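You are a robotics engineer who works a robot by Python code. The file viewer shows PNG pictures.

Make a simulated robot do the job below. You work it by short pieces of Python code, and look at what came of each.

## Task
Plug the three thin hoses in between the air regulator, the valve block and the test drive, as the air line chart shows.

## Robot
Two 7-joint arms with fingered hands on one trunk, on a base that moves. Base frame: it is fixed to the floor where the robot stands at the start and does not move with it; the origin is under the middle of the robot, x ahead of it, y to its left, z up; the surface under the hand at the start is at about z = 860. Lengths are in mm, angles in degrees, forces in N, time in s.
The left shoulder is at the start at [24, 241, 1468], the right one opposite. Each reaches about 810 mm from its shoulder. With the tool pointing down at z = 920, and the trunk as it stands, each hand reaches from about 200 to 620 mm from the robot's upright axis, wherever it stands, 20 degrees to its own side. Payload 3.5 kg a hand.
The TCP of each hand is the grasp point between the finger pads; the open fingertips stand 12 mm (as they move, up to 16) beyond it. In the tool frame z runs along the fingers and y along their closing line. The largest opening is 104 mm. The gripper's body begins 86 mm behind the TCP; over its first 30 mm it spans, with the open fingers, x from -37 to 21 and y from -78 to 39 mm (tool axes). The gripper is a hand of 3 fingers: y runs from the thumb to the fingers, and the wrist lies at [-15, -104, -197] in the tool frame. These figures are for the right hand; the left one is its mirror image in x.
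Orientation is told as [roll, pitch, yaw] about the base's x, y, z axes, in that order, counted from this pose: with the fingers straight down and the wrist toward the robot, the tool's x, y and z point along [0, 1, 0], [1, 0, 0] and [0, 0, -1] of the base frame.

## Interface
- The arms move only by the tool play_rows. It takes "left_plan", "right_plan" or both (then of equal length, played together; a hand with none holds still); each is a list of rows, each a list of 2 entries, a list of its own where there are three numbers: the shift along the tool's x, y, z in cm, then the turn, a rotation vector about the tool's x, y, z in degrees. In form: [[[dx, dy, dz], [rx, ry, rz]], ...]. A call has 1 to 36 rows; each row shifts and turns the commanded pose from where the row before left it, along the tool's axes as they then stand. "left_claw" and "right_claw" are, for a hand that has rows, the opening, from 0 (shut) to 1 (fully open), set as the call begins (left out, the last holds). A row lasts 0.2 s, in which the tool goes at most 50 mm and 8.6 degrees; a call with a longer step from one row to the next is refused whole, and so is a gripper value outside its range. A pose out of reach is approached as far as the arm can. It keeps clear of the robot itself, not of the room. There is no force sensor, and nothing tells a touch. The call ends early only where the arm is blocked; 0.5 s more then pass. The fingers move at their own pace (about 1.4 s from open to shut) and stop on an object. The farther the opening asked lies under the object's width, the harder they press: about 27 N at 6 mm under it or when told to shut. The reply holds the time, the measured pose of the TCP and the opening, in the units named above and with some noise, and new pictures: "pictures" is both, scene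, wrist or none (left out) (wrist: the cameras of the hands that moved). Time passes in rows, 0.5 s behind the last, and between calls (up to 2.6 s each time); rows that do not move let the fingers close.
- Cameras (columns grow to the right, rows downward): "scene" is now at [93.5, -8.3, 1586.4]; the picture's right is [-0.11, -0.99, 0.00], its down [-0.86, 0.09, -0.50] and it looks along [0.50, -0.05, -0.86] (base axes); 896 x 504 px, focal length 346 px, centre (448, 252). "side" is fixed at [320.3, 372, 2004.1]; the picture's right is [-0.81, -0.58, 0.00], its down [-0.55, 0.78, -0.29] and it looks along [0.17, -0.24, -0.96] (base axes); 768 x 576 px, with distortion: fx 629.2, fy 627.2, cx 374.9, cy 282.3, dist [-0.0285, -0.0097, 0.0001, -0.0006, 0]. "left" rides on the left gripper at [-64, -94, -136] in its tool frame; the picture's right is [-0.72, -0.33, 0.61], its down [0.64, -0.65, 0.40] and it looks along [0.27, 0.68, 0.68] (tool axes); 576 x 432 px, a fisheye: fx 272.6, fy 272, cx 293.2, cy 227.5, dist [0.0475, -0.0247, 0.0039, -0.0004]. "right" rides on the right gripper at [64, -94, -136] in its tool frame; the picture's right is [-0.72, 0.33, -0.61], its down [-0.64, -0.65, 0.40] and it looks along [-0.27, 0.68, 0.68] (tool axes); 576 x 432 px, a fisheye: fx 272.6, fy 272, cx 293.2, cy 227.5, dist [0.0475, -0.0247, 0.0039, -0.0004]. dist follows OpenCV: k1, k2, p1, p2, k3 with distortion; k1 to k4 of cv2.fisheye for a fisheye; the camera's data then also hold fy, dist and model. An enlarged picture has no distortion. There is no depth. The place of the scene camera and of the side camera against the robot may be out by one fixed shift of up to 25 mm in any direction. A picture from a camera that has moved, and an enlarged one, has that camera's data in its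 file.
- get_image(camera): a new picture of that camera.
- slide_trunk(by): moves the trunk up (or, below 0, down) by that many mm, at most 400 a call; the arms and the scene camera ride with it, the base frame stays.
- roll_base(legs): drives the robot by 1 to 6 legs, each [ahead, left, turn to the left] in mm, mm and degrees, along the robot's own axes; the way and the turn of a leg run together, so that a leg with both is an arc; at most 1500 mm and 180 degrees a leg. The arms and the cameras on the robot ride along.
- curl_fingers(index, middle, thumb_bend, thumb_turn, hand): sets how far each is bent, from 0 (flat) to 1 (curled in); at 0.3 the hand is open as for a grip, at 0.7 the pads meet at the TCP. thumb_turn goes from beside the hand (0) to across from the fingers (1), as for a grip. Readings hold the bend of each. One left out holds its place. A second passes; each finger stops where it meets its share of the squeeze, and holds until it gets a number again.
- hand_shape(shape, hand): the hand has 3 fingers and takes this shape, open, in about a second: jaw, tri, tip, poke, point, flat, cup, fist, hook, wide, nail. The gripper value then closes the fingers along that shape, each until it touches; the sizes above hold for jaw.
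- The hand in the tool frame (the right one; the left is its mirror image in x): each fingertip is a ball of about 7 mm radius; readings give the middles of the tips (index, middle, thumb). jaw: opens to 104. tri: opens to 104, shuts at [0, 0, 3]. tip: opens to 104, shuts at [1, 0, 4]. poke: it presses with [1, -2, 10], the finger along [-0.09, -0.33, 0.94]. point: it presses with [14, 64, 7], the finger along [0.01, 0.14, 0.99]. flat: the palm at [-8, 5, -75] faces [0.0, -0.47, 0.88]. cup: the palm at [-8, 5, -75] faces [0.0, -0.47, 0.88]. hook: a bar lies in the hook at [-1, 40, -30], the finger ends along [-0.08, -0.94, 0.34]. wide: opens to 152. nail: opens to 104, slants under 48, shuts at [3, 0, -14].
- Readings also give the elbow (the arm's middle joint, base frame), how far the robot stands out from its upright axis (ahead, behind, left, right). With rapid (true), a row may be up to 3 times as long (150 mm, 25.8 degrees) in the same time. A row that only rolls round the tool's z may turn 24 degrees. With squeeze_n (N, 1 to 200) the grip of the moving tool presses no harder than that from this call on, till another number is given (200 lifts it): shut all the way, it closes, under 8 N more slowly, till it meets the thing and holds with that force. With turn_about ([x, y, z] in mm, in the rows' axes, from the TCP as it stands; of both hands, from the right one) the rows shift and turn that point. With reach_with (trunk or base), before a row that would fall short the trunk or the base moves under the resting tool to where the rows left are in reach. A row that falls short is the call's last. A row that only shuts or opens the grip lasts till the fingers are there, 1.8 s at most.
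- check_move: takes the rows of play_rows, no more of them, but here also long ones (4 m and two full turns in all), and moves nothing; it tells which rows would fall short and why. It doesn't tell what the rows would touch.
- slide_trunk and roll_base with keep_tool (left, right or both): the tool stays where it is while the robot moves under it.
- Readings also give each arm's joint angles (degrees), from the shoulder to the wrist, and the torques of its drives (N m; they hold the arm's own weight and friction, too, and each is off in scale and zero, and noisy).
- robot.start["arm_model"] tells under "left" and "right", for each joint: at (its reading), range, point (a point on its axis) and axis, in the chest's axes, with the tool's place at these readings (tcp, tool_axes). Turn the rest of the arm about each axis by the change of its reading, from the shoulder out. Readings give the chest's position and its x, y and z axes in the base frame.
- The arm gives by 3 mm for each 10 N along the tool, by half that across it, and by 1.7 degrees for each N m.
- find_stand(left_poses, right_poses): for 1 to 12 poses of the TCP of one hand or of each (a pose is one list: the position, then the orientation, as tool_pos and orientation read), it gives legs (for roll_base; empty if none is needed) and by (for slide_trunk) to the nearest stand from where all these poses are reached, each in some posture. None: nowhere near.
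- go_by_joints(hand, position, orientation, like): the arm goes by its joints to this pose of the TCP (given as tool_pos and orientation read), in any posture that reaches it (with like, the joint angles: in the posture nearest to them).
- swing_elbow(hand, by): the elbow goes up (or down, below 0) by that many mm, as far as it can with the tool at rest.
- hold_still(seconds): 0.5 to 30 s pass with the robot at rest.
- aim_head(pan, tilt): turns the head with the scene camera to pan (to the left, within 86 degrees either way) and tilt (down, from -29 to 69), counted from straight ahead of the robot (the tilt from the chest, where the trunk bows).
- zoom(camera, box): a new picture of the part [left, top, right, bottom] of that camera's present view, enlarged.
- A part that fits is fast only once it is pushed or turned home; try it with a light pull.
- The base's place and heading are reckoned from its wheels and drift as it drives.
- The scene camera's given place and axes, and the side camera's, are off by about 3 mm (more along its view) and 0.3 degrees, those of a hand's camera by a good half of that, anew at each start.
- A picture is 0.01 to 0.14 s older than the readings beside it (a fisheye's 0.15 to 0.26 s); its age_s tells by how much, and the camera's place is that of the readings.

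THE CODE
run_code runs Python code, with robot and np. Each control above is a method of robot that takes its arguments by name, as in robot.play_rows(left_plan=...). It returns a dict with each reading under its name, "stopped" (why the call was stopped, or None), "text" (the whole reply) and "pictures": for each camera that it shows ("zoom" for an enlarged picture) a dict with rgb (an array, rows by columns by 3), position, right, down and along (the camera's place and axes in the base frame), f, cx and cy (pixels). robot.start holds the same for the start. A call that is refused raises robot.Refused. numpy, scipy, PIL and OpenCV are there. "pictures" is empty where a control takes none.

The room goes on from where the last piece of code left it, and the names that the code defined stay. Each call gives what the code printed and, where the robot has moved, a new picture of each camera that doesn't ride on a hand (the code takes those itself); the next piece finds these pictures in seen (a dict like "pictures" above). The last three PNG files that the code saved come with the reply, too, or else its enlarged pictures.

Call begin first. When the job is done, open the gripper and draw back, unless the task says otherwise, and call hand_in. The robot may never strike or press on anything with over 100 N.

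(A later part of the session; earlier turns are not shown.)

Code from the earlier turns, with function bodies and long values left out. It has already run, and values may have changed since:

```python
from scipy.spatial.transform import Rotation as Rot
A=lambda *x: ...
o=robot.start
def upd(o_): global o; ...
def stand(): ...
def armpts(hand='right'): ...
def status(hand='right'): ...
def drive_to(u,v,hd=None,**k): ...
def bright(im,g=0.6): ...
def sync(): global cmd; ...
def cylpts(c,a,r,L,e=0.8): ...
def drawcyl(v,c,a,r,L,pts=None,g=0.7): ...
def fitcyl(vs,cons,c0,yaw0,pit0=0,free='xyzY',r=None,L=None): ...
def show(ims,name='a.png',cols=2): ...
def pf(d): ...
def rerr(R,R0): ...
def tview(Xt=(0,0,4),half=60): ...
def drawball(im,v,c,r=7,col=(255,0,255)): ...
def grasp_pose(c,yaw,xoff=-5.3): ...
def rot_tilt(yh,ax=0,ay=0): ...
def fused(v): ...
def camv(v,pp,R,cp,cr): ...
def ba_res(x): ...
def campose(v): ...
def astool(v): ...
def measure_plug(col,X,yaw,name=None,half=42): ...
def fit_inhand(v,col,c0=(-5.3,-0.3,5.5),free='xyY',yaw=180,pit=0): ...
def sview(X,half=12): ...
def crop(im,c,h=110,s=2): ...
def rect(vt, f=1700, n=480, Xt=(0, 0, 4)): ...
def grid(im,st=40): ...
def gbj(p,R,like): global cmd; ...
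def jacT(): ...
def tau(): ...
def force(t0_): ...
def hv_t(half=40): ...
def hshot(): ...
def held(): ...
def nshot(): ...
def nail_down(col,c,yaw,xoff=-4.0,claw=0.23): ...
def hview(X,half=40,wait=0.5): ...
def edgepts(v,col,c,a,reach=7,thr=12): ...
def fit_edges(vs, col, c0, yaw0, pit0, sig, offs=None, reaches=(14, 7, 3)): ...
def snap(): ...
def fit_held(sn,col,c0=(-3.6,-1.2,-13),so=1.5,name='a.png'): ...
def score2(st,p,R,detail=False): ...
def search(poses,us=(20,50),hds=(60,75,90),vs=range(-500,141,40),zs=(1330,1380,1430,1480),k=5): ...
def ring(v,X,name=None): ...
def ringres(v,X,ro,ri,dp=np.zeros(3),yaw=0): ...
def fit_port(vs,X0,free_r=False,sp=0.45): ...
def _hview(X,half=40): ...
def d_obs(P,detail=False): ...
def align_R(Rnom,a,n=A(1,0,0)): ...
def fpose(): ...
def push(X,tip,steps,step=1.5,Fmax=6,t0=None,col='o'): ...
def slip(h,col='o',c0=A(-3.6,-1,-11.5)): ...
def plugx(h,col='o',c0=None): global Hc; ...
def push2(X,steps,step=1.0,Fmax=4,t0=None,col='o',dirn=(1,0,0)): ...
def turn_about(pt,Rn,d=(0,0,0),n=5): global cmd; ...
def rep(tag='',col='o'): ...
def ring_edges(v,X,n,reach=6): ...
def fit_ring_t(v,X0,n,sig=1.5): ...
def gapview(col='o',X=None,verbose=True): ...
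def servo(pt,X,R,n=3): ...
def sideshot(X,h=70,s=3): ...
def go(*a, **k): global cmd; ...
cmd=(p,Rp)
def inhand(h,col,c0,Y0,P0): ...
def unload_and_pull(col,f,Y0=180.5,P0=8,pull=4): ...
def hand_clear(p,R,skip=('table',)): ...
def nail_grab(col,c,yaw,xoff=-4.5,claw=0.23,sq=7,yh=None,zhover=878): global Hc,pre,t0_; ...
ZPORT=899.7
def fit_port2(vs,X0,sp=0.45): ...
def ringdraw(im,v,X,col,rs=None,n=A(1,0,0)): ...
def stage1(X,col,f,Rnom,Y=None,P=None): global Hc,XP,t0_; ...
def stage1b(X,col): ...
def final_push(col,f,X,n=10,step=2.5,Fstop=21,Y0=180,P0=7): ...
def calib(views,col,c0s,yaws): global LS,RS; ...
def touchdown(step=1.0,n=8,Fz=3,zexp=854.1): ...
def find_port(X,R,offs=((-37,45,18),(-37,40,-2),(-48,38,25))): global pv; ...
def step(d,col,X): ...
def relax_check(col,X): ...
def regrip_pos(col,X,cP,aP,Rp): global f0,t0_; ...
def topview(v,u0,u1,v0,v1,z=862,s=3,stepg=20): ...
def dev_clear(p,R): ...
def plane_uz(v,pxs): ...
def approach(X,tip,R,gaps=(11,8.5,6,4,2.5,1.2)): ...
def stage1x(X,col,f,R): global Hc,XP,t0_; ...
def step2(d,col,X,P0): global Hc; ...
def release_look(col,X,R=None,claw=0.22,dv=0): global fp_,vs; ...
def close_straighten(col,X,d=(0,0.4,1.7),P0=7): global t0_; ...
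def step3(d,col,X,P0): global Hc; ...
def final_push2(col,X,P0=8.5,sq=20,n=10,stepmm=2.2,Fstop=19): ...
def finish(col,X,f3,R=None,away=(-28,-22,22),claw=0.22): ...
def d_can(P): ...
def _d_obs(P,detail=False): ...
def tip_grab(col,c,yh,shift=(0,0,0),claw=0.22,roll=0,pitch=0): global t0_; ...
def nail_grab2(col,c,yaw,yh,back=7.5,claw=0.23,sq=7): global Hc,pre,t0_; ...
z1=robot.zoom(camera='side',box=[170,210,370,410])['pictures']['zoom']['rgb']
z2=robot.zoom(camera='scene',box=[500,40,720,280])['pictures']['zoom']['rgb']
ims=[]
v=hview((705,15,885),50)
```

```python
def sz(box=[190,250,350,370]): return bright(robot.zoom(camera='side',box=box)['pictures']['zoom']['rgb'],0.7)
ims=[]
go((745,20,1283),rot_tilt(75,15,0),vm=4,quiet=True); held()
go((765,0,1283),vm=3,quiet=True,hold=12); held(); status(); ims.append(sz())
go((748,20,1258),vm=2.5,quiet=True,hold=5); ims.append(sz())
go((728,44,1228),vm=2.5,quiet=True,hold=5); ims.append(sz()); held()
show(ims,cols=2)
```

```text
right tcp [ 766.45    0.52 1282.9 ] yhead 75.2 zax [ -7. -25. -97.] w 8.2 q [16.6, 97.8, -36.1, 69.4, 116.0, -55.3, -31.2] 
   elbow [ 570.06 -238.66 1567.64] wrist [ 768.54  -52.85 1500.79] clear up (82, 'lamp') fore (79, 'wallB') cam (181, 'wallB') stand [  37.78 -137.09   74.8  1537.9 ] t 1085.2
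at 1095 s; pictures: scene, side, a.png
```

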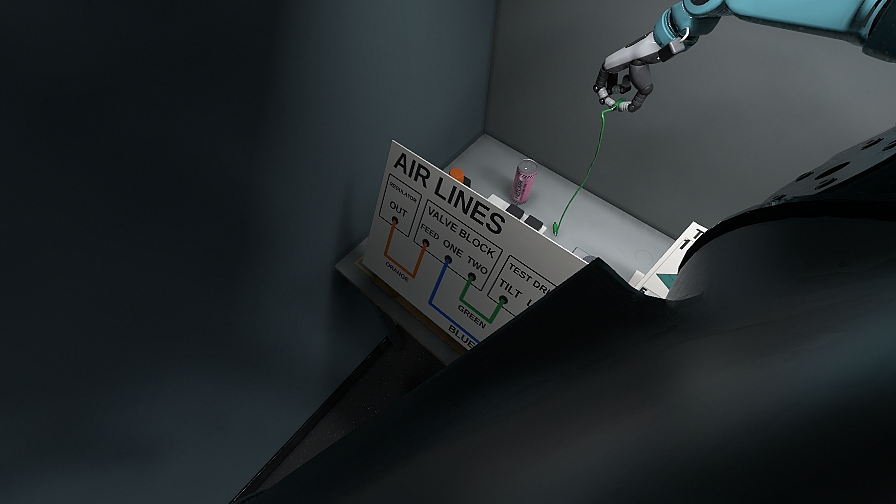

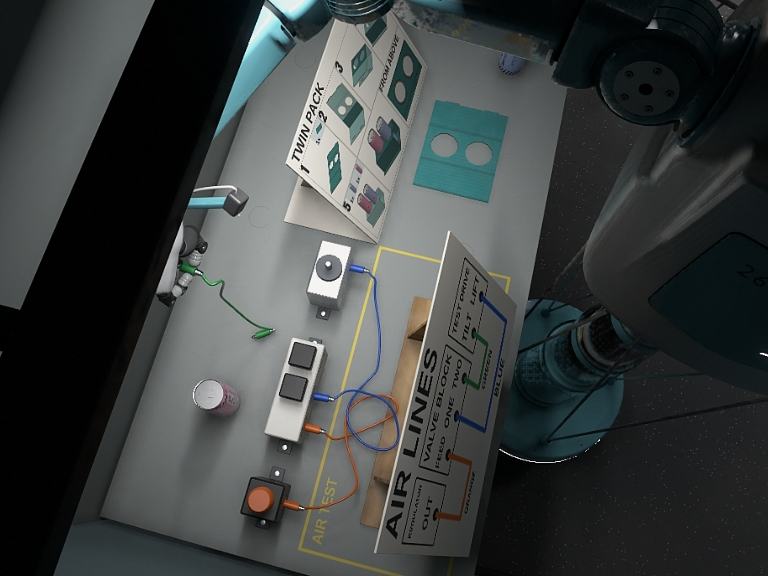

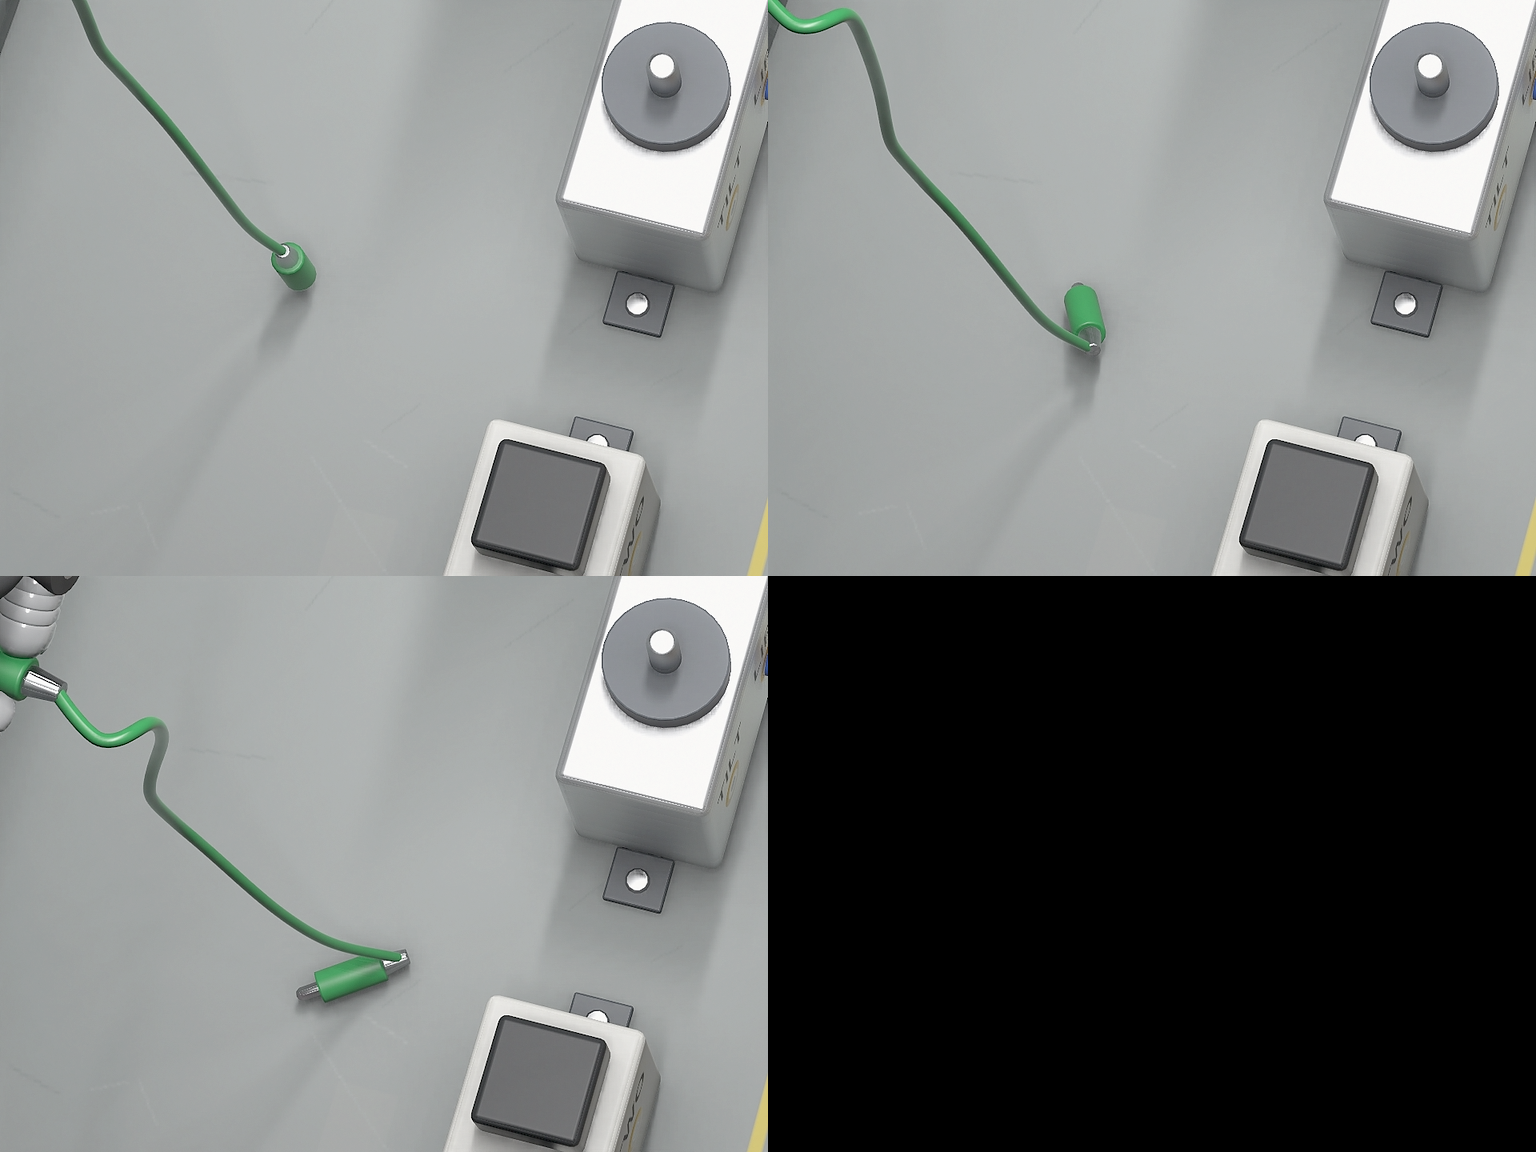

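```python
ims=[]
go((650,15,1195),rot_tilt(80,15,0),vm=7,quiet=True); held(); status()
go((590,5,1160),rot_tilt(84,14,0),vm=7,quiet=True); held(); status(); ims.append(sz([220,250,400,385]))
upd(robot.slide_trunk(by=-55)); sync(); held()
go((548,0,1090),rot_tilt(84,12,0),vm=7,quiet=True); held(); status()
drive_to(36,-290,keep_tool='right'); sync(); held(); status()
upd(robot.slide_trunk(by=1415-stand()[3])); sync(); held(); status(); ims.append(sz([220,250,400,385]))
show(ims)
```

```text
right tcp [ 651.03   13.11 1192.5 ] yhead 79.6 zax [ -5. -25. -97.] w 7.5 q [5.3, 103.1, -44.7, 97.8, 105.8, -27.8, -10.7] 
   elbow [ 566.16 -236.74 1585.82] wrist [ 656.09  -37.84 1410.47] clear up (64, 'lamp') fore (70, 'lamp') cam (185, 'chart') stand [  37.78 -137.09   74.8  1535.5 ] t 1097.6
right tcp [ 592.08    3.14 1160.4 ] yhead 83.6 zax [ -3. -24. -97.] w 7.5 q [-0.5, 103.4, -46.5, 108.9, 82.7, -18.5, 10.5] 
   elbow [ 567.05 -232.53 1584.9 ] wrist [ 599.97  -49.54 1375.58] clear up (65, 'lamp') fore (71, 'lamp') cam (121, 'chart') stand [  37.78 -137.09   74.8  1535.5 ] t 1100.3
right tcp [ 546.27    0.71 1089.6 ] yhead 83.7 zax [ -2. -21. -98.] w 7.5 q [10.1, 100.6, -59.0, 117.5, 49.3, -19.9, 41.1] 
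   elbow [ 568.35 -242.87 1516.35] wrist [ 554.53  -61.   1303.95] clear up (134, 'lamp') fore (116, 'chart') cam (41, 'chart') stand [  37.78 -137.09   74.8  1483.1 ] t 1103.6
right tcp [ 546.97    1.41 1091.5 ] yhead 83.8 zax [ -2. -21. -98.] w 6.9 q [25.5, 70.0, -43.8, 97.5, 62.0, -51.8, 16.2] 
   elbow [ 560.15 -332.31 1382.37] wrist [ 555.79  -63.12 1305.55] clear up (227, 'twinB') fore (118, 'chart') cam (42, 'chart') stand [  37.15 -287.64   75.1  1484.1 ] t 1107.2
right tcp [ 546.75    1.39 1021.1 ] yhead 83.8 zax [ -2. -21. -98.] w 6.8 q [18.4, 67.5, -33.8, 98.3, 59.9, -54.7, 14.3] 
   elbow [ 553.76 -334.5  1298.72] wrist [ 553.64  -61.93 1234.74] clear up (159, 'twinB') fore (90, 'chart') cam (46, 'chart') stand [  37.13 -287.42   75.1  1416.3 ] t 1108.6
at 1109 s; pictures: scene, side, a.png
```

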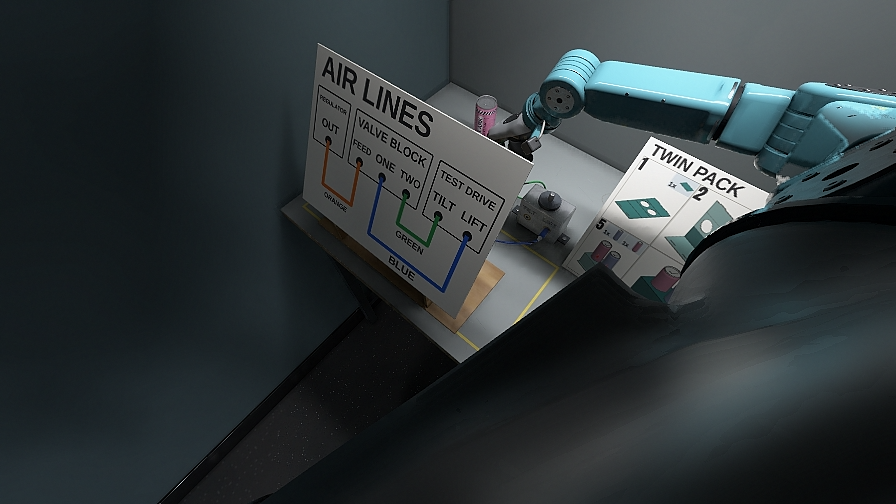

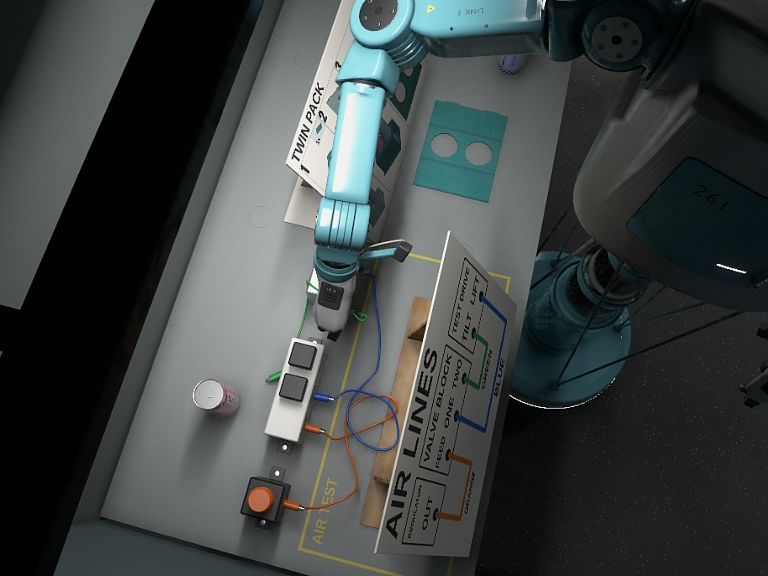

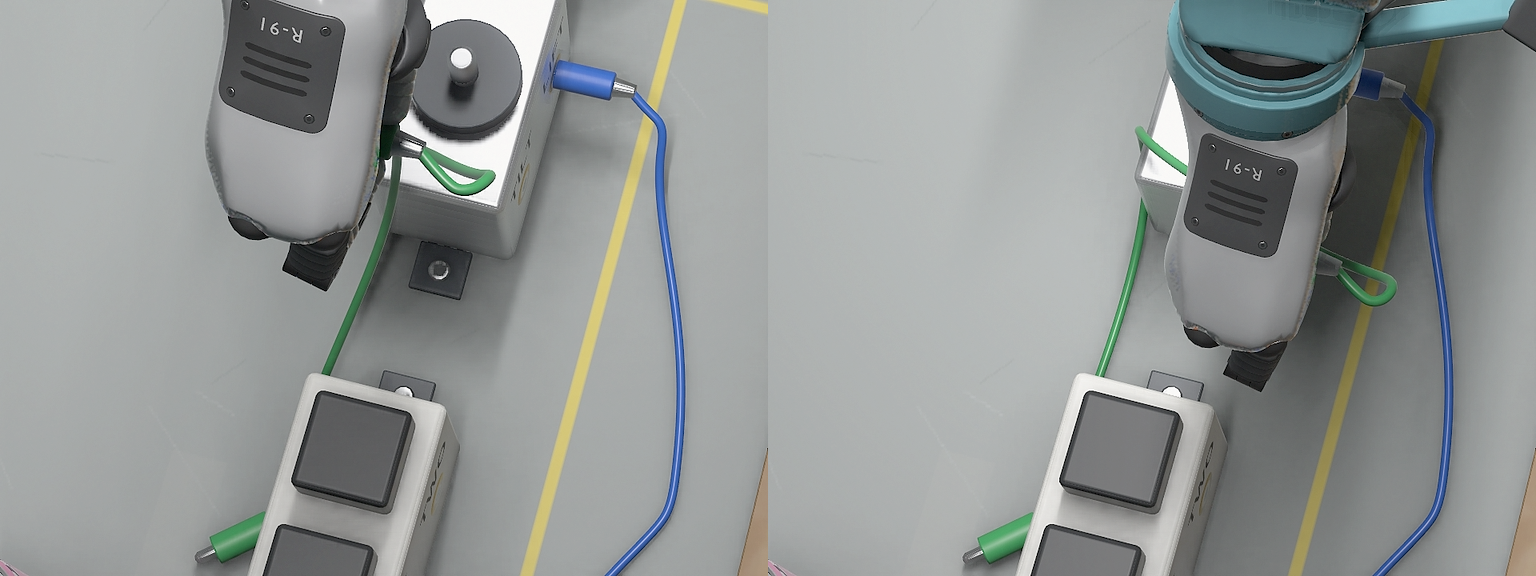

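```python
def elb(): return armpts('right')[1]
def gosafe(p,R=None,stepmm=40,vm=7,zmax=1585):
    p0=cmd[0].copy(); R0_=cmd[1]; R1=R0_ if R is None else R; n=max(1,int(np.ceil(np.linalg.norm(A(*p)-p0)/stepmm))); rv=Rot.from_matrix(R0_.T@R1).as_rotvec()
    for k in range(1,n+1):
        if elb()[2]>zmax:
            keep=cmd; upd(robot.swing_elbow(hand='right',by=-50)); print('elbow lowered',elb())
        go(p0+(A(*p)-p0)*k/n,R0_@Rot.from_rotvec(rv*k/n).as_matrix(),vm=vm,quiet=True); held()
ims=[]
upd(robot.slide_trunk(by=1535-stand()[3])); sync(); held()
gosafe((660,20,1200),rot_tilt(82,14,0),60); status(); ims.append(sz([200,250,400,400]))
gosafe((700,10,1315),None,45,vm=5); go(hold=10,quiet=True); status(); ims.append(sz([200,250,400,400]))
show(ims)
```

```text
right tcp [ 660.48   19.73 1200.8 ] yhead 81.9 zax [ -3. -24. -97.] w 7.1 q [34.4, 61.5, -26.9, 71.9, 69.0, -69.6, -11.5] 
   elbow [ 551.94 -292.1  1417.67] wrist [ 666.53  -36.67 1416.84] clear up (212, 'lamp') fore (181, 'wallB') cam (198, 'chart') stand [  37.13 -287.42   75.1  1531.8 ] t 1116.6
right tcp [ 699.89   10.69 1315.1 ] yhead 81.9 zax [ -4. -24. -97.] w 6.6 q [51.1, 63.8, -25.5, 65.7, 69.8, -85.8, -17.8] 
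   elbow [ 563.26 -274.55 1460.87] wrist [ 707.56  -45.5  1532.21] clear up (180, 'lamp') fore (124, 'lamp') cam (210, 'lamp') stand [  37.13 -287.42   75.1  1531.8 ] t 1126.1
at 1126 s; pictures: scene, side, a.png
```

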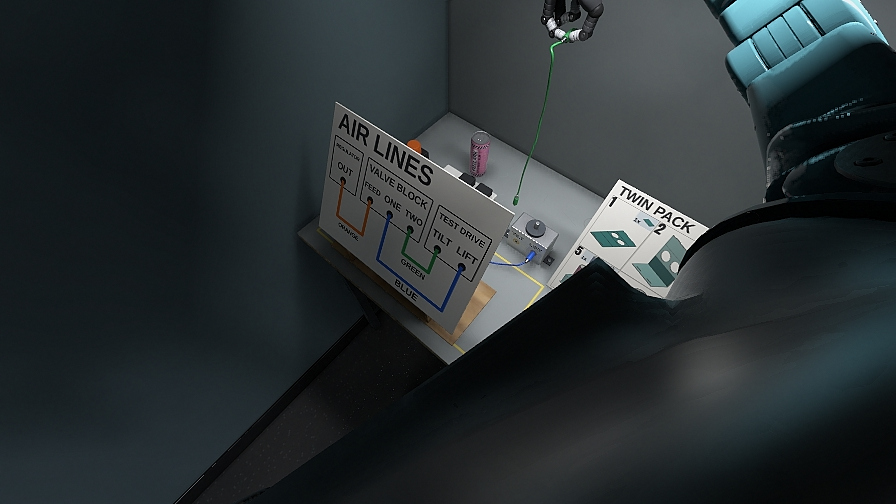

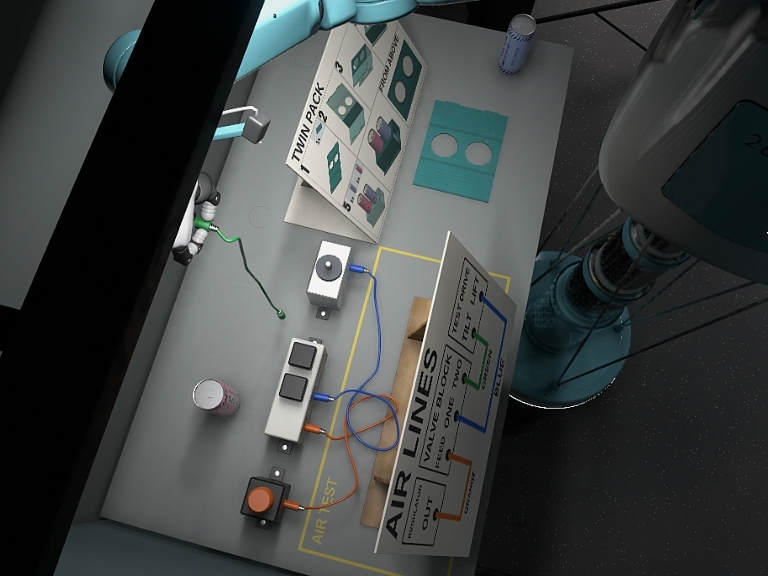

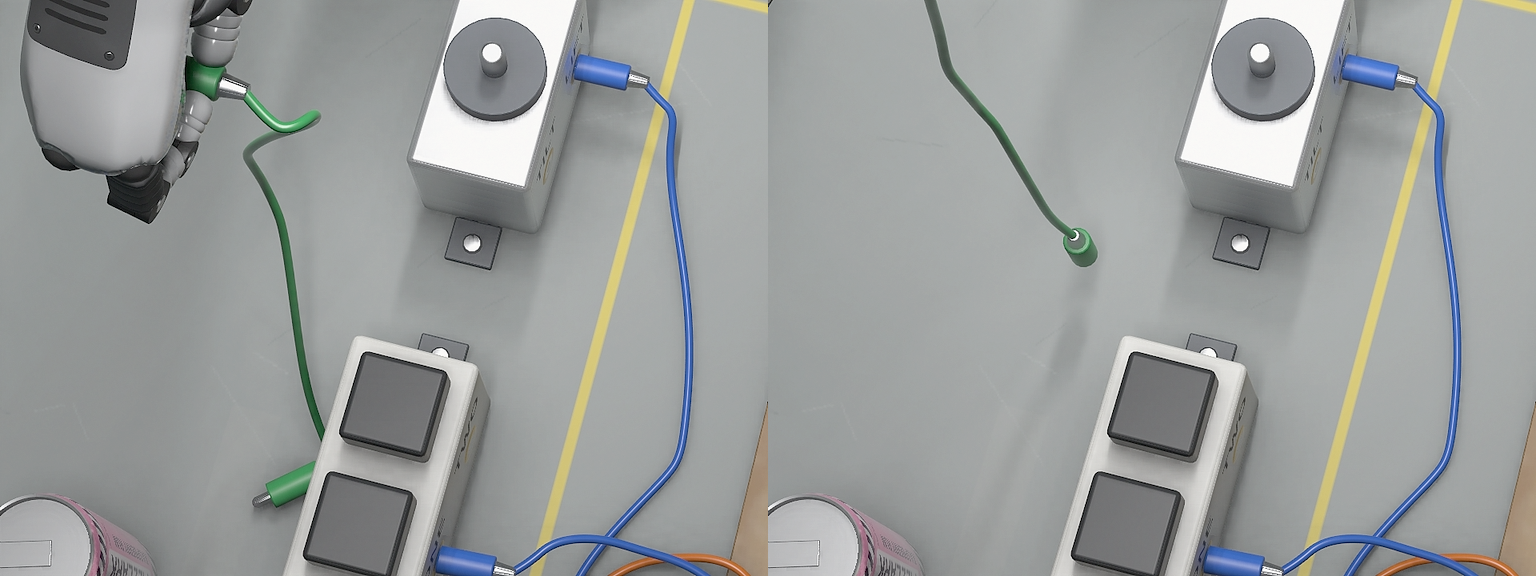

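```python
ims=[]
gosafe((600,10,1318),None,55,vm=6); gosafe((505,10,1322),None,55,vm=6); go(hold=5,quiet=True); status(); ims.append(sz([260,200,480,365]))
h=nshot(); f=inhand(h,'g',A(-4,-1,-12.5),175,0); print(f['c'],f['Y'],f['P'],o['right_fingertips'])
ims.append(bright(f['ims'][0],0.6))
show(ims)
```

```text
right tcp [ 503.62    9.4  1324.3 ] yhead 81.9 zax [ -4. -24. -97.] w 7.3 q [38.8, 67.9, -25.8, 112.3, 69.6, -88.9, 24.0] 
   elbow [ 563.31 -305.94 1450.75] wrist [ 511.41  -45.79 1540.23] clear up (187, 'lamp') fore (121, 'lamp') cam (231, 'lamp') stand [  37.13 -287.42   75.1  1532.4 ] t 1136.2
[ -1.81  -1.02 -12.32] 175.03579183789788 0.026346915604193277 [[3.3, 9.1, -14.6], [-9.1, -2.7, -58.0], [2.4, -12.7, -14.3]]
at 1137 s; pictures: scene, side, a.png
```

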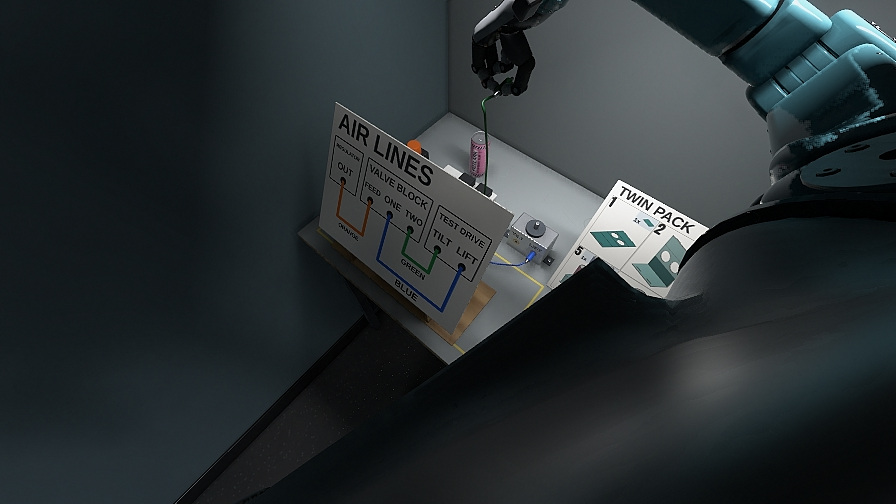

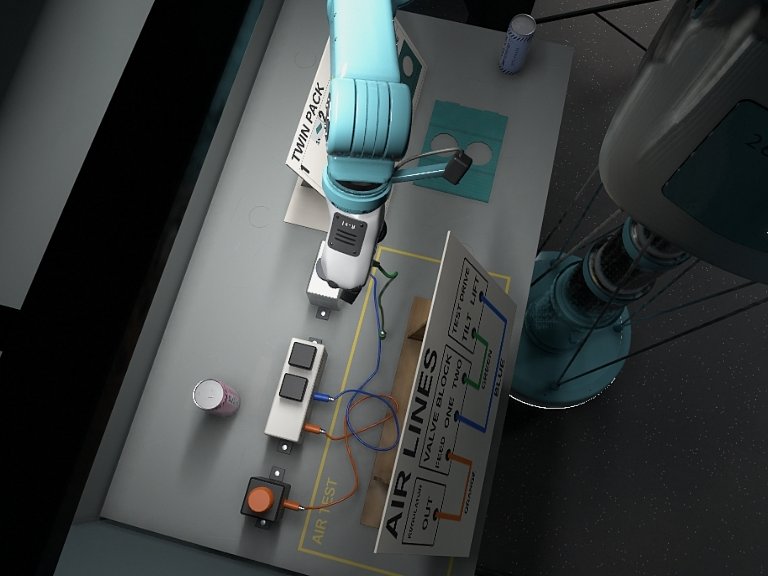

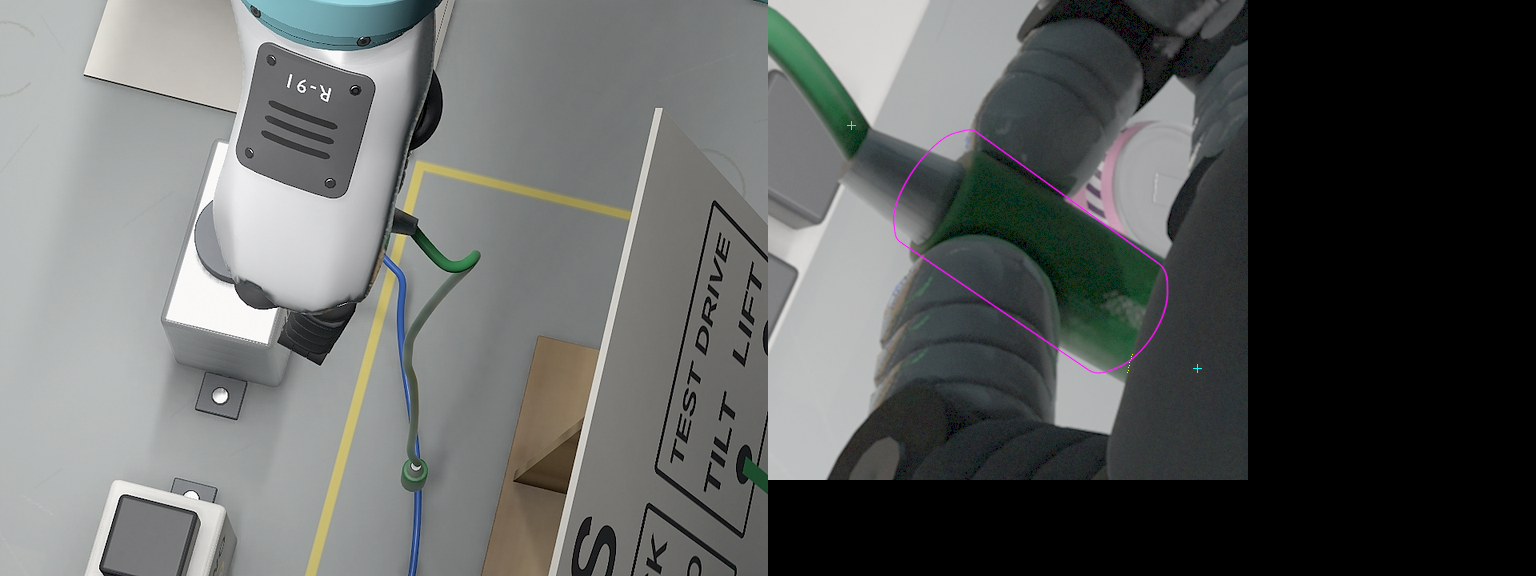

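```python
ims=[]
go((495,10,1322),vm=4,quiet=True)
drive_to(36,-540); sync(); held(); go(hold=12,quiet=True); status(); ims.append(sz([320,150,500,285]))
p=cmd[0].copy()
gosafe(p+A(0,5,-38),None,50,vm=4)
gosafe(p+A(0,45,-72),None,60,vm=4); go(hold=3,quiet=True); status(); ims.append(sz([320,150,500,285]))
show(ims)
```

```text
right tcp [ 495.23 -244.17 1322.2 ] yhead 81.5 zax [ -4. -24. -97.] w 7.2 q [38.9, 67.3, -26.2, 113.9, 68.9, -89.6, 25.8] 
   elbow [ 562.48 -557.83 1448.69] wrist [ 503.67 -299.6  1539.52] clear up (189, 'lamp') fore (124, 'lamp') cam (237, 'lamp') stand [  35.46 -542.22   74.5  1532.6 ] t 1143.7
right tcp [ 497.13 -201.87 1249.3 ] yhead 81.5 zax [ -4. -24. -97.] w 7.4 q [37.7, 57.7, -32.6, 103.2, 58.6, -82.8, 21.9] 
   elbow [ 543.41 -526.58 1409.04] wrist [ 503.91 -255.37 1466.25] clear up (219, 'lamp') fore (195, 'lamp') cam (215, 'chart') stand [  35.46 -542.22   74.5  1532.6 ] t 1150.8
at 1151 s; pictures: scene, side, a.png
```

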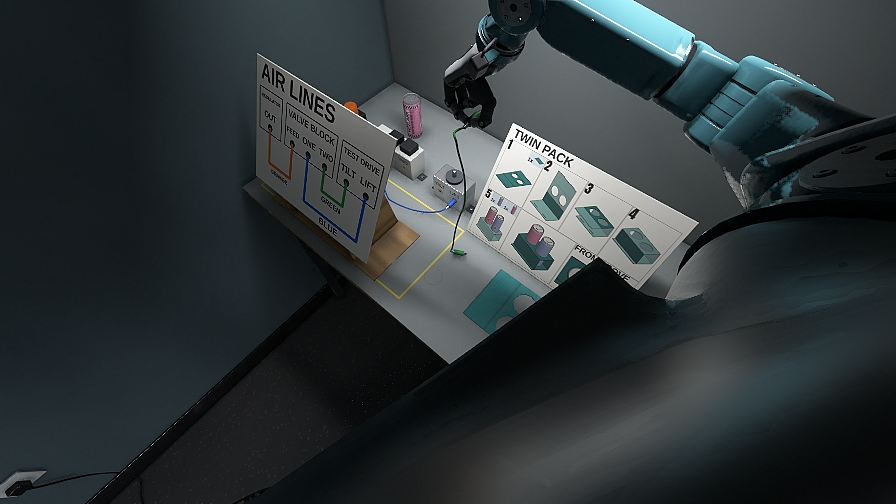

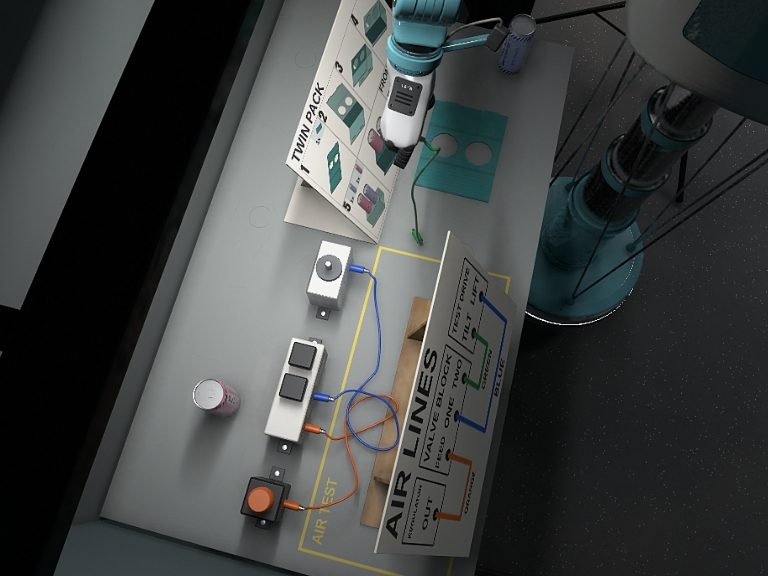

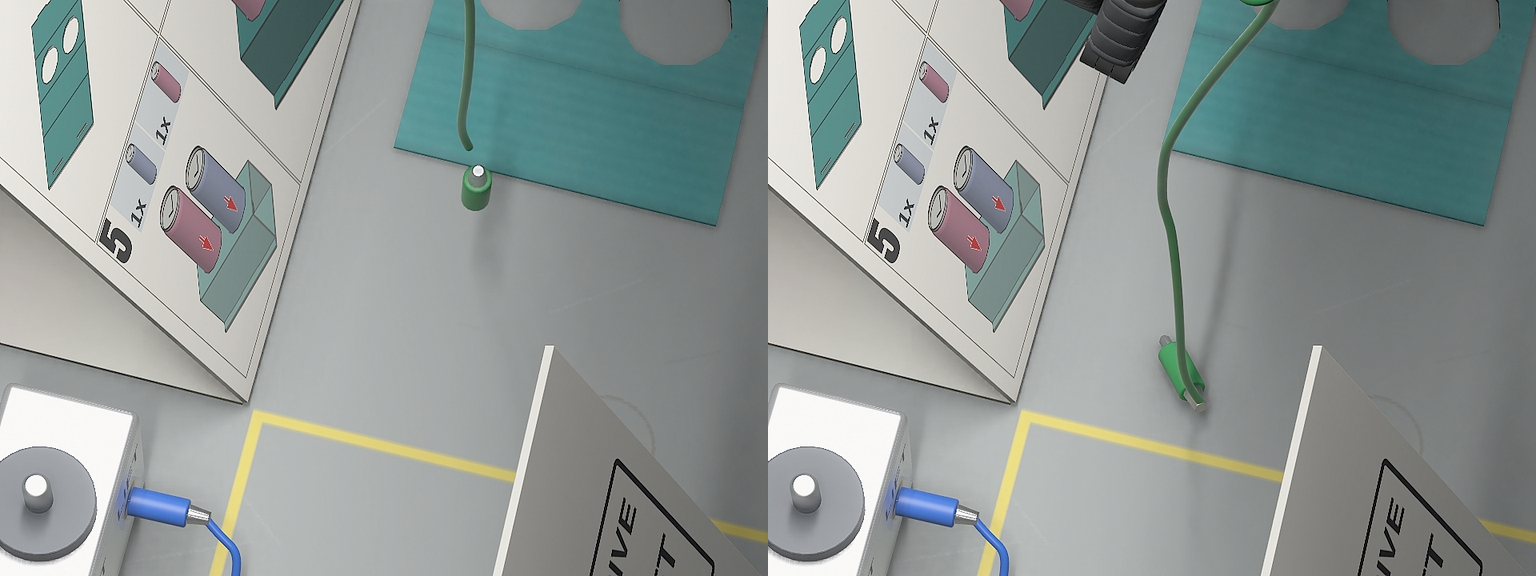

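```python
ims=[]
upd(robot.slide_trunk(by=-70,keep_tool='right')); sync(); held()
gosafe((505,-160,1232),rot_tilt(84,12,0),60,vm=5); status()
drive_to(36,-340,keep_tool='right'); sync(); held(); status()
gosafe((520,-95,1198),None,80,vm=6); gosafe((542,-20,1148),rot_tilt(86,10,0),100,vm=6); status(); ims.append(sz([300,160,520,380]))
drive_to(36,-225,keep_tool='right'); sync(); held()
upd(robot.slide_trunk(by=1405-stand()[3],keep_tool='right')); sync(); held(); status()
print(hand_clear((550,50,1075),rot_tilt(86,6,0))[:2])
gosafe((550,50,1075),rot_tilt(86,6,0),110,vm=6); status()
gosafe((536,112,965),rot_tilt(85,2,0),130,vm=6); status(); ims.append(sz([300,160,520,380]))
show(ims)
```

```text
right tcp [ 504.26 -157.97 1230.6 ] yhead 83.7 zax [ -2. -21. -98.] w 7.5 q [49.1, 52.2, -33.5, 95.7, 59.0, -88.3, 16.0] 
   elbow [ 538.2  -481.76 1351.77] wrist [ 513.02 -219.11 1445.37] clear up (211, 'twinB') fore (214, 'lamp') cam (177, 'chart') stand [  35.46 -542.22   74.5  1464.8 ] t 1156.1
right tcp [ 503.56 -163.91 1231.3 ] yhead 83.6 zax [ -2. -21. -98.] w 7.5 q [21.2, 114.0, -39.8, 132.7, 82.9, -39.8, 28.0] 
   elbow [ 541.01 -473.4  1571.37] wrist [ 511.43 -225.06 1445.53] clear up (79, 'lamp') fore (85, 'lamp') cam (181, 'chart') stand [  31.11 -336.16   74.6  1464.7 ] t 1160.9
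right tcp [ 542.79  -19.5  1148.8 ] yhead 86.2 zax [ -1. -17. -99.] w 7.6 q [27.8, 65.0, -29.2, 99.9, 63.7, -67.1, 10.1] 
   elbow [ 553.56 -369.42 1351.34] wrist [ 553.03  -89.61 1360.37] clear up (203, 'twinB') fore (151, 'chart') cam (78, 'chart') stand [  31.15 -336.07   74.6  1464.7 ] t 1168.6
right tcp [ 542.47  -20.88 1148.8 ] yhead 86.1 zax [ -1. -17. -98.] w 7.6 q [9.5, 110.4, -32.5, 122.7, 86.0, -33.7, 19.1] 
   elbow [ 558.91 -331.15 1498.61] wrist [ 552.41  -87.65 1360.6 ] clear up (151, 'lamp') fore (151, 'chart') cam (78, 'chart') stand [  39.71 -231.54   74.7  1405.8 ] t 1173.2
(38.8, 'chart')
right tcp [ 549.22   50.66 1074.  ] yhead 85.9 zax [ -1. -11. -99.] w 7.6 q [9.2, 77.1, -22.2, 108.8, 65.5, -51.0, 15.2] 
   elbow [ 569.35 -307.15 1331.79] wrist [ 558.73  -32.06 1280.86] clear up (178, 'twinB') fore (109, 'chart') cam (40, 'chart') stand [  39.71 -231.54   74.7  1405.7 ] t 1177.4
right tcp [535.48 113.97 964.6 ] yhead 85.1 zax [  -0.   -3. -100.] w 7.1 q [16.8, 54.0, -30.6, 89.2, 49.9, -45.1, 8.9] 
   elbow [ 525.22 -256.02 1229.67] wrist [ 541.91   15.82 1164.85] clear up (118, 'chart') fore (71, 'chart') cam (56, 'rib') stand [  39.61 -231.5    74.7  1405.7 ] t 1182.3
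at 1182 s; pictures: scene, side, a.png
```

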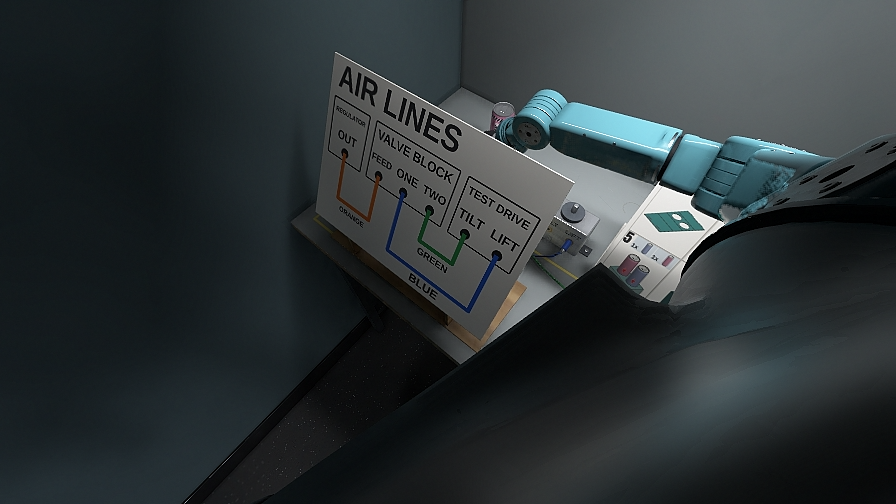

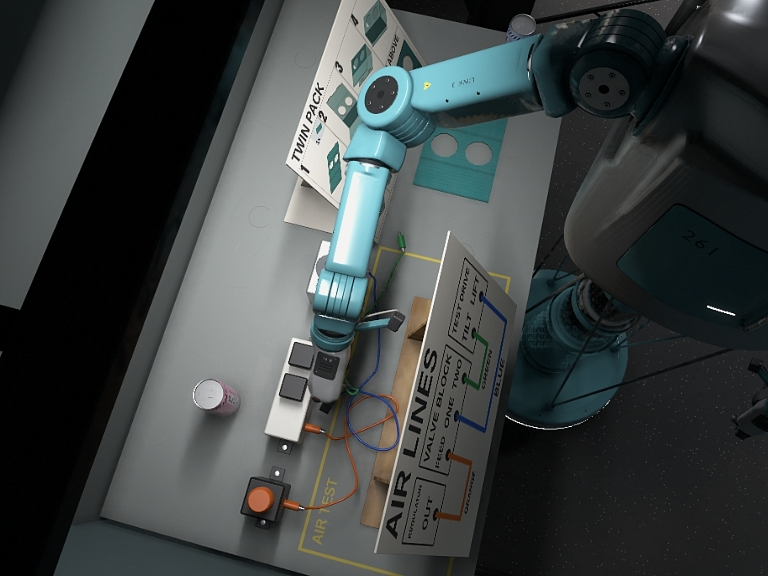

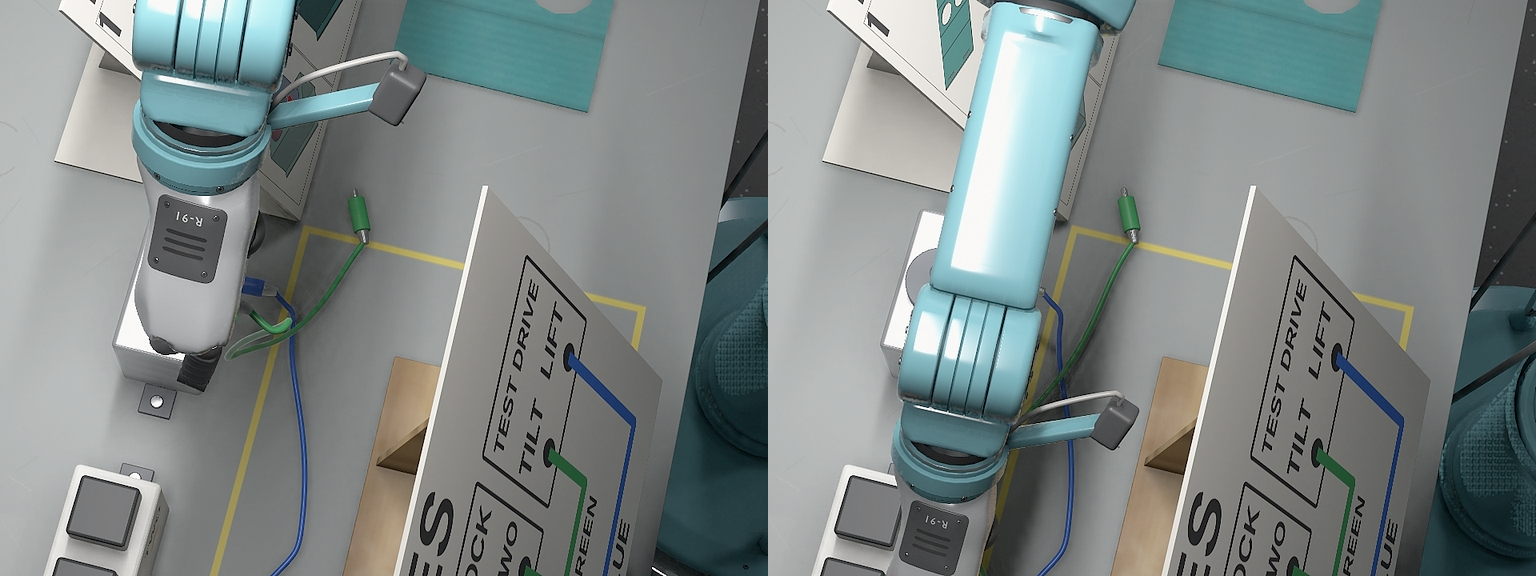

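```python
upd(robot.swing_elbow(hand='right',by=25)); sync()
R0=rot_tilt(86,0,0)
go((530,122,935),R0,vm=6,quiet=True); held(); status()
X2=A(569,77,ZPORT)
v=hview(X2,60); X2b,_=fit_port2([ring(hview(X2,40),X2)],X2)
X2,ims=find_port(X2b,R0,offs=((-37,45,24),(-37,44,14),(-52,42,22),(-40,55,45))); held(); status()
show([bright(v['rgb'],0.7)]+ims,cols=3)
```

```text
right tcp [529.73 121.26 934.6 ] yhead 85.5 zax [  -0.   -1. -100.] w 7.1 q [21.7, 54.5, -42.0, 84.6, 49.2, -36.4, 12.7] 
   elbow [ 527.77 -244.69 1231.45] wrist [ 536.2    17.06 1132.45] clear up (111, 'chart') fore (72, 'chart') cam (50, 'rib') stand [  39.61 -231.5    74.7  1403.3 ] t 1184.7
port [570.98  79.83 899.84] r [9.29 6.22] dp [ 0.    0.   -0.18]
port [571.14  79.18 899.92] r [9.29 6.25] dp [ 0.26 -0.1  -0.    0.22 -0.18 -0.   -0.41  0.17 -0.18 -0.07  0.11 -0.1 ]
right tcp [531.08 134.36 945.5 ] yhead 85.5 zax [  -0.   -1. -100.] w 7.3 q [24.4, 53.2, -41.9, 83.2, 50.3, -38.5, 11.2] 
   elbow [ 526.23 -233.9  1230.9 ] wrist [ 537.78   31.44 1142.31] clear up (104, 'chart') fore (69, 'chart') cam (61, 'rib') stand [  39.71 -231.54   74.7  1403.3 ] t 1192.0
at 1192 s; pictures: scene, side, a.png
```

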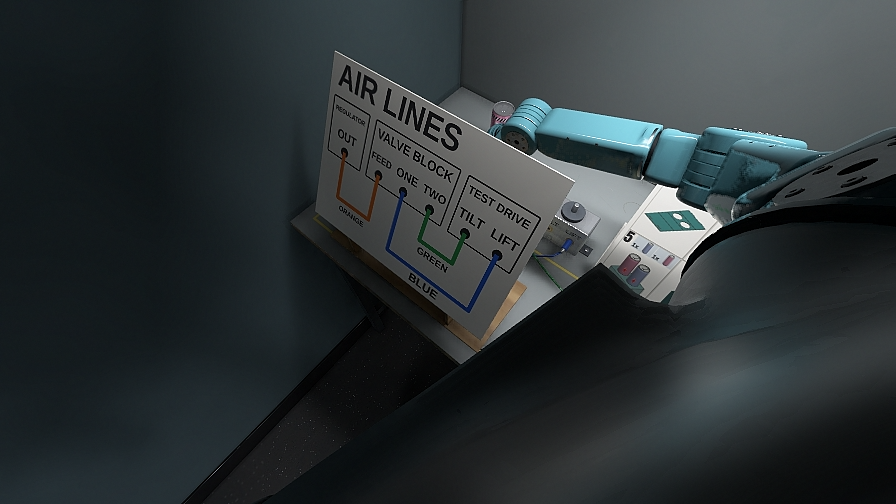

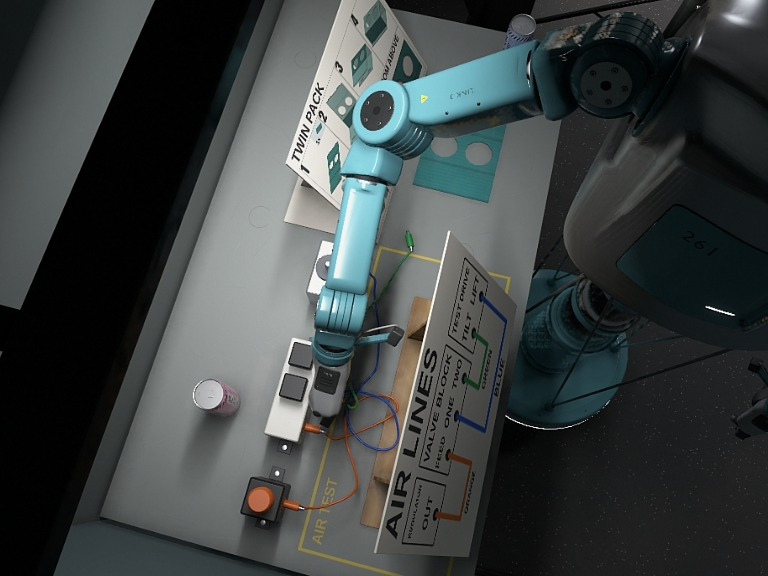

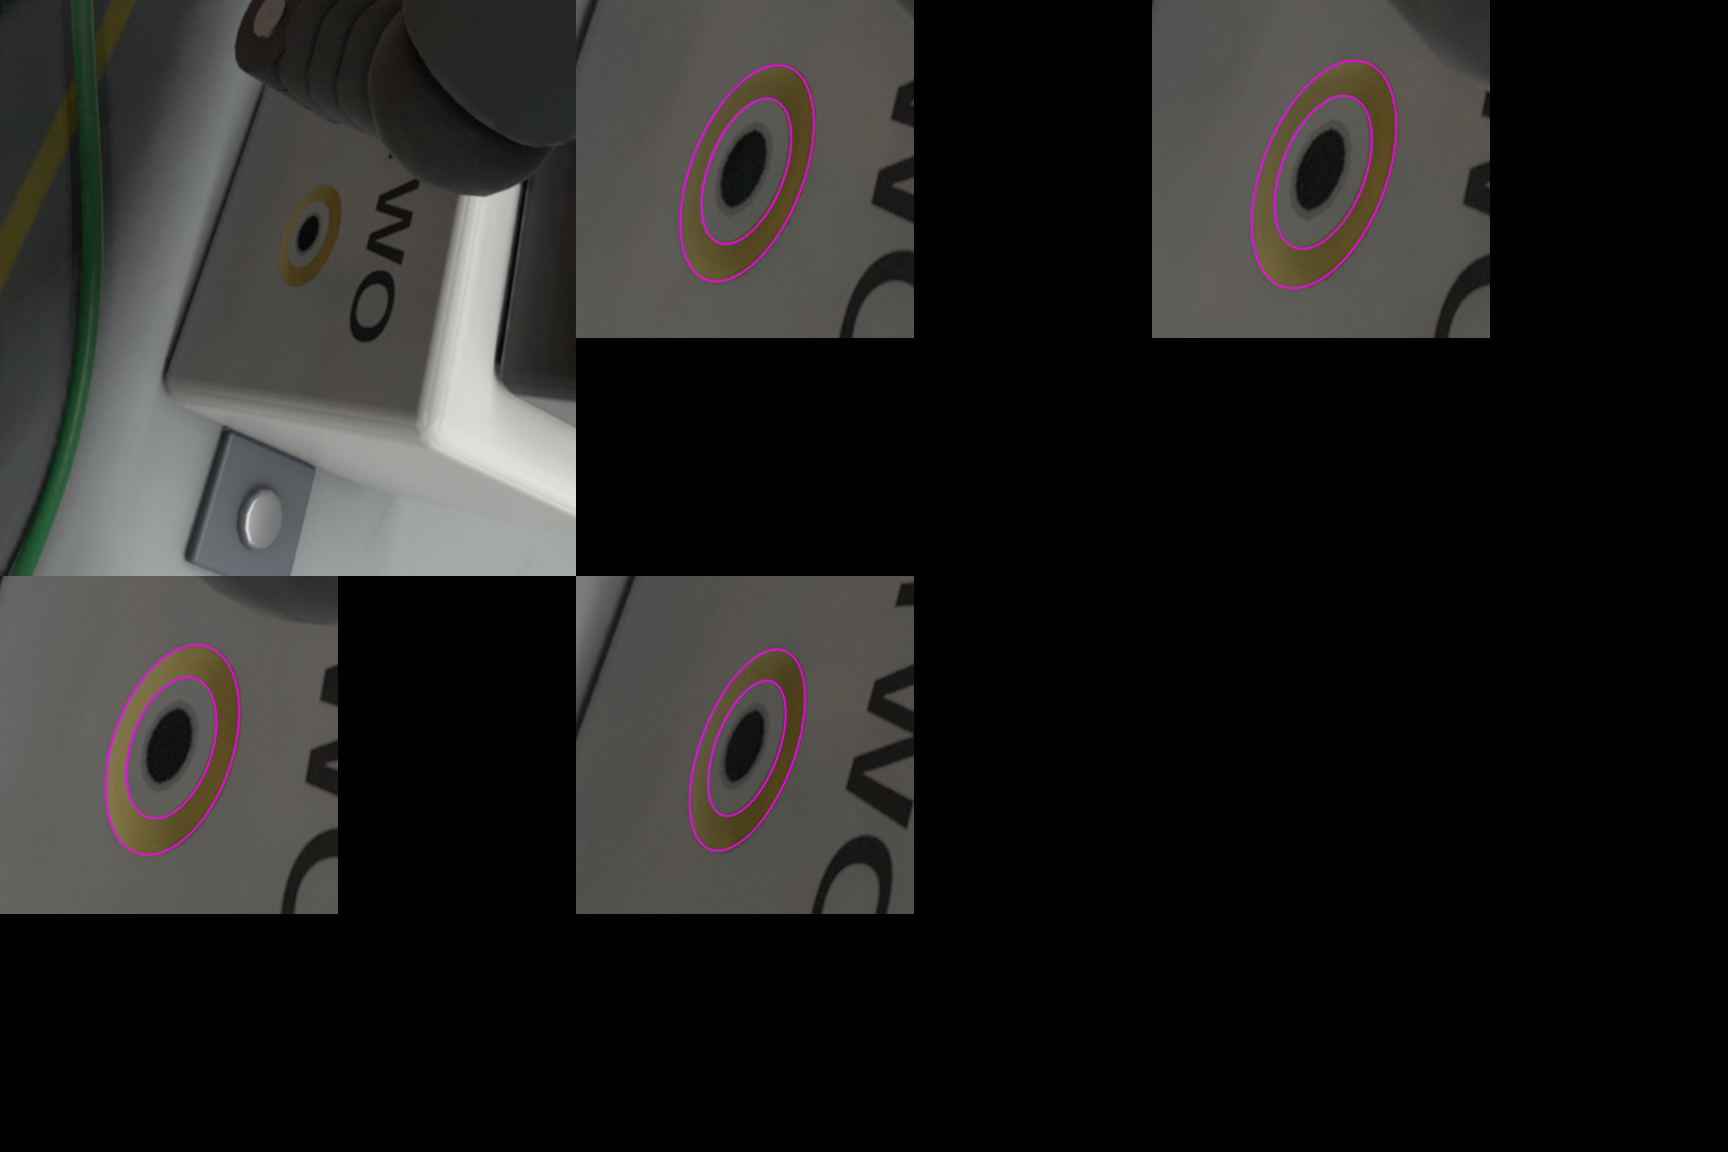

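```python
go((531,79,925),R0,vm=7,quiet=True); held()
print(hand_clear((531,78,890),R0)[:2])
go((531,78,890),R0,vm=6,quiet=True); held(); upd(robot.hold_still(seconds=0.5)); status(); print(o['right_fingertips'])
h=nshot()
fb=fit_edges([dict(h)],'g',A(-4.2,-0.5,-12.4),174,-2,[2,0.7,0.5,4,4],reaches=(20,14,7,3))
v=tview((0,20,-10),90)
show([bright(fb['ims'][0],0.6),bright(v['rgb'],0.7),sz([290,320,410,440])],cols=2)
```

```text
(24.0, 'rib')
right tcp [530.1   75.39 891.8 ] yhead 85.5 zax [  -0.   -1. -100.] w 8.0 q [13.4, 55.6, -41.5, 83.5, 46.7, -27.9, 13.7] 
   elbow [ 524.24 -271.26 1225.4 ] wrist [ 537.35  -27.18 1088.89] clear up (127, 'chart') fore (87, 'chart') cam (24, 'rib') stand [  39.71 -231.54   74.7  1403.3 ] t 1196.6
[[4.0, 9.1, -14.3], [-9.1, -2.7, -58.0], [2.1, -12.7, -14.5]]
c [ -4.73  -1.52 -11.81] Y 173.5 P -3.6 tip [-26.84   0.99 -13.23] sd [0.23 0.31 0.4  1.57 2.32] n [100] med [0.58]
at 1197 s; pictures: scene, side, a.png
```

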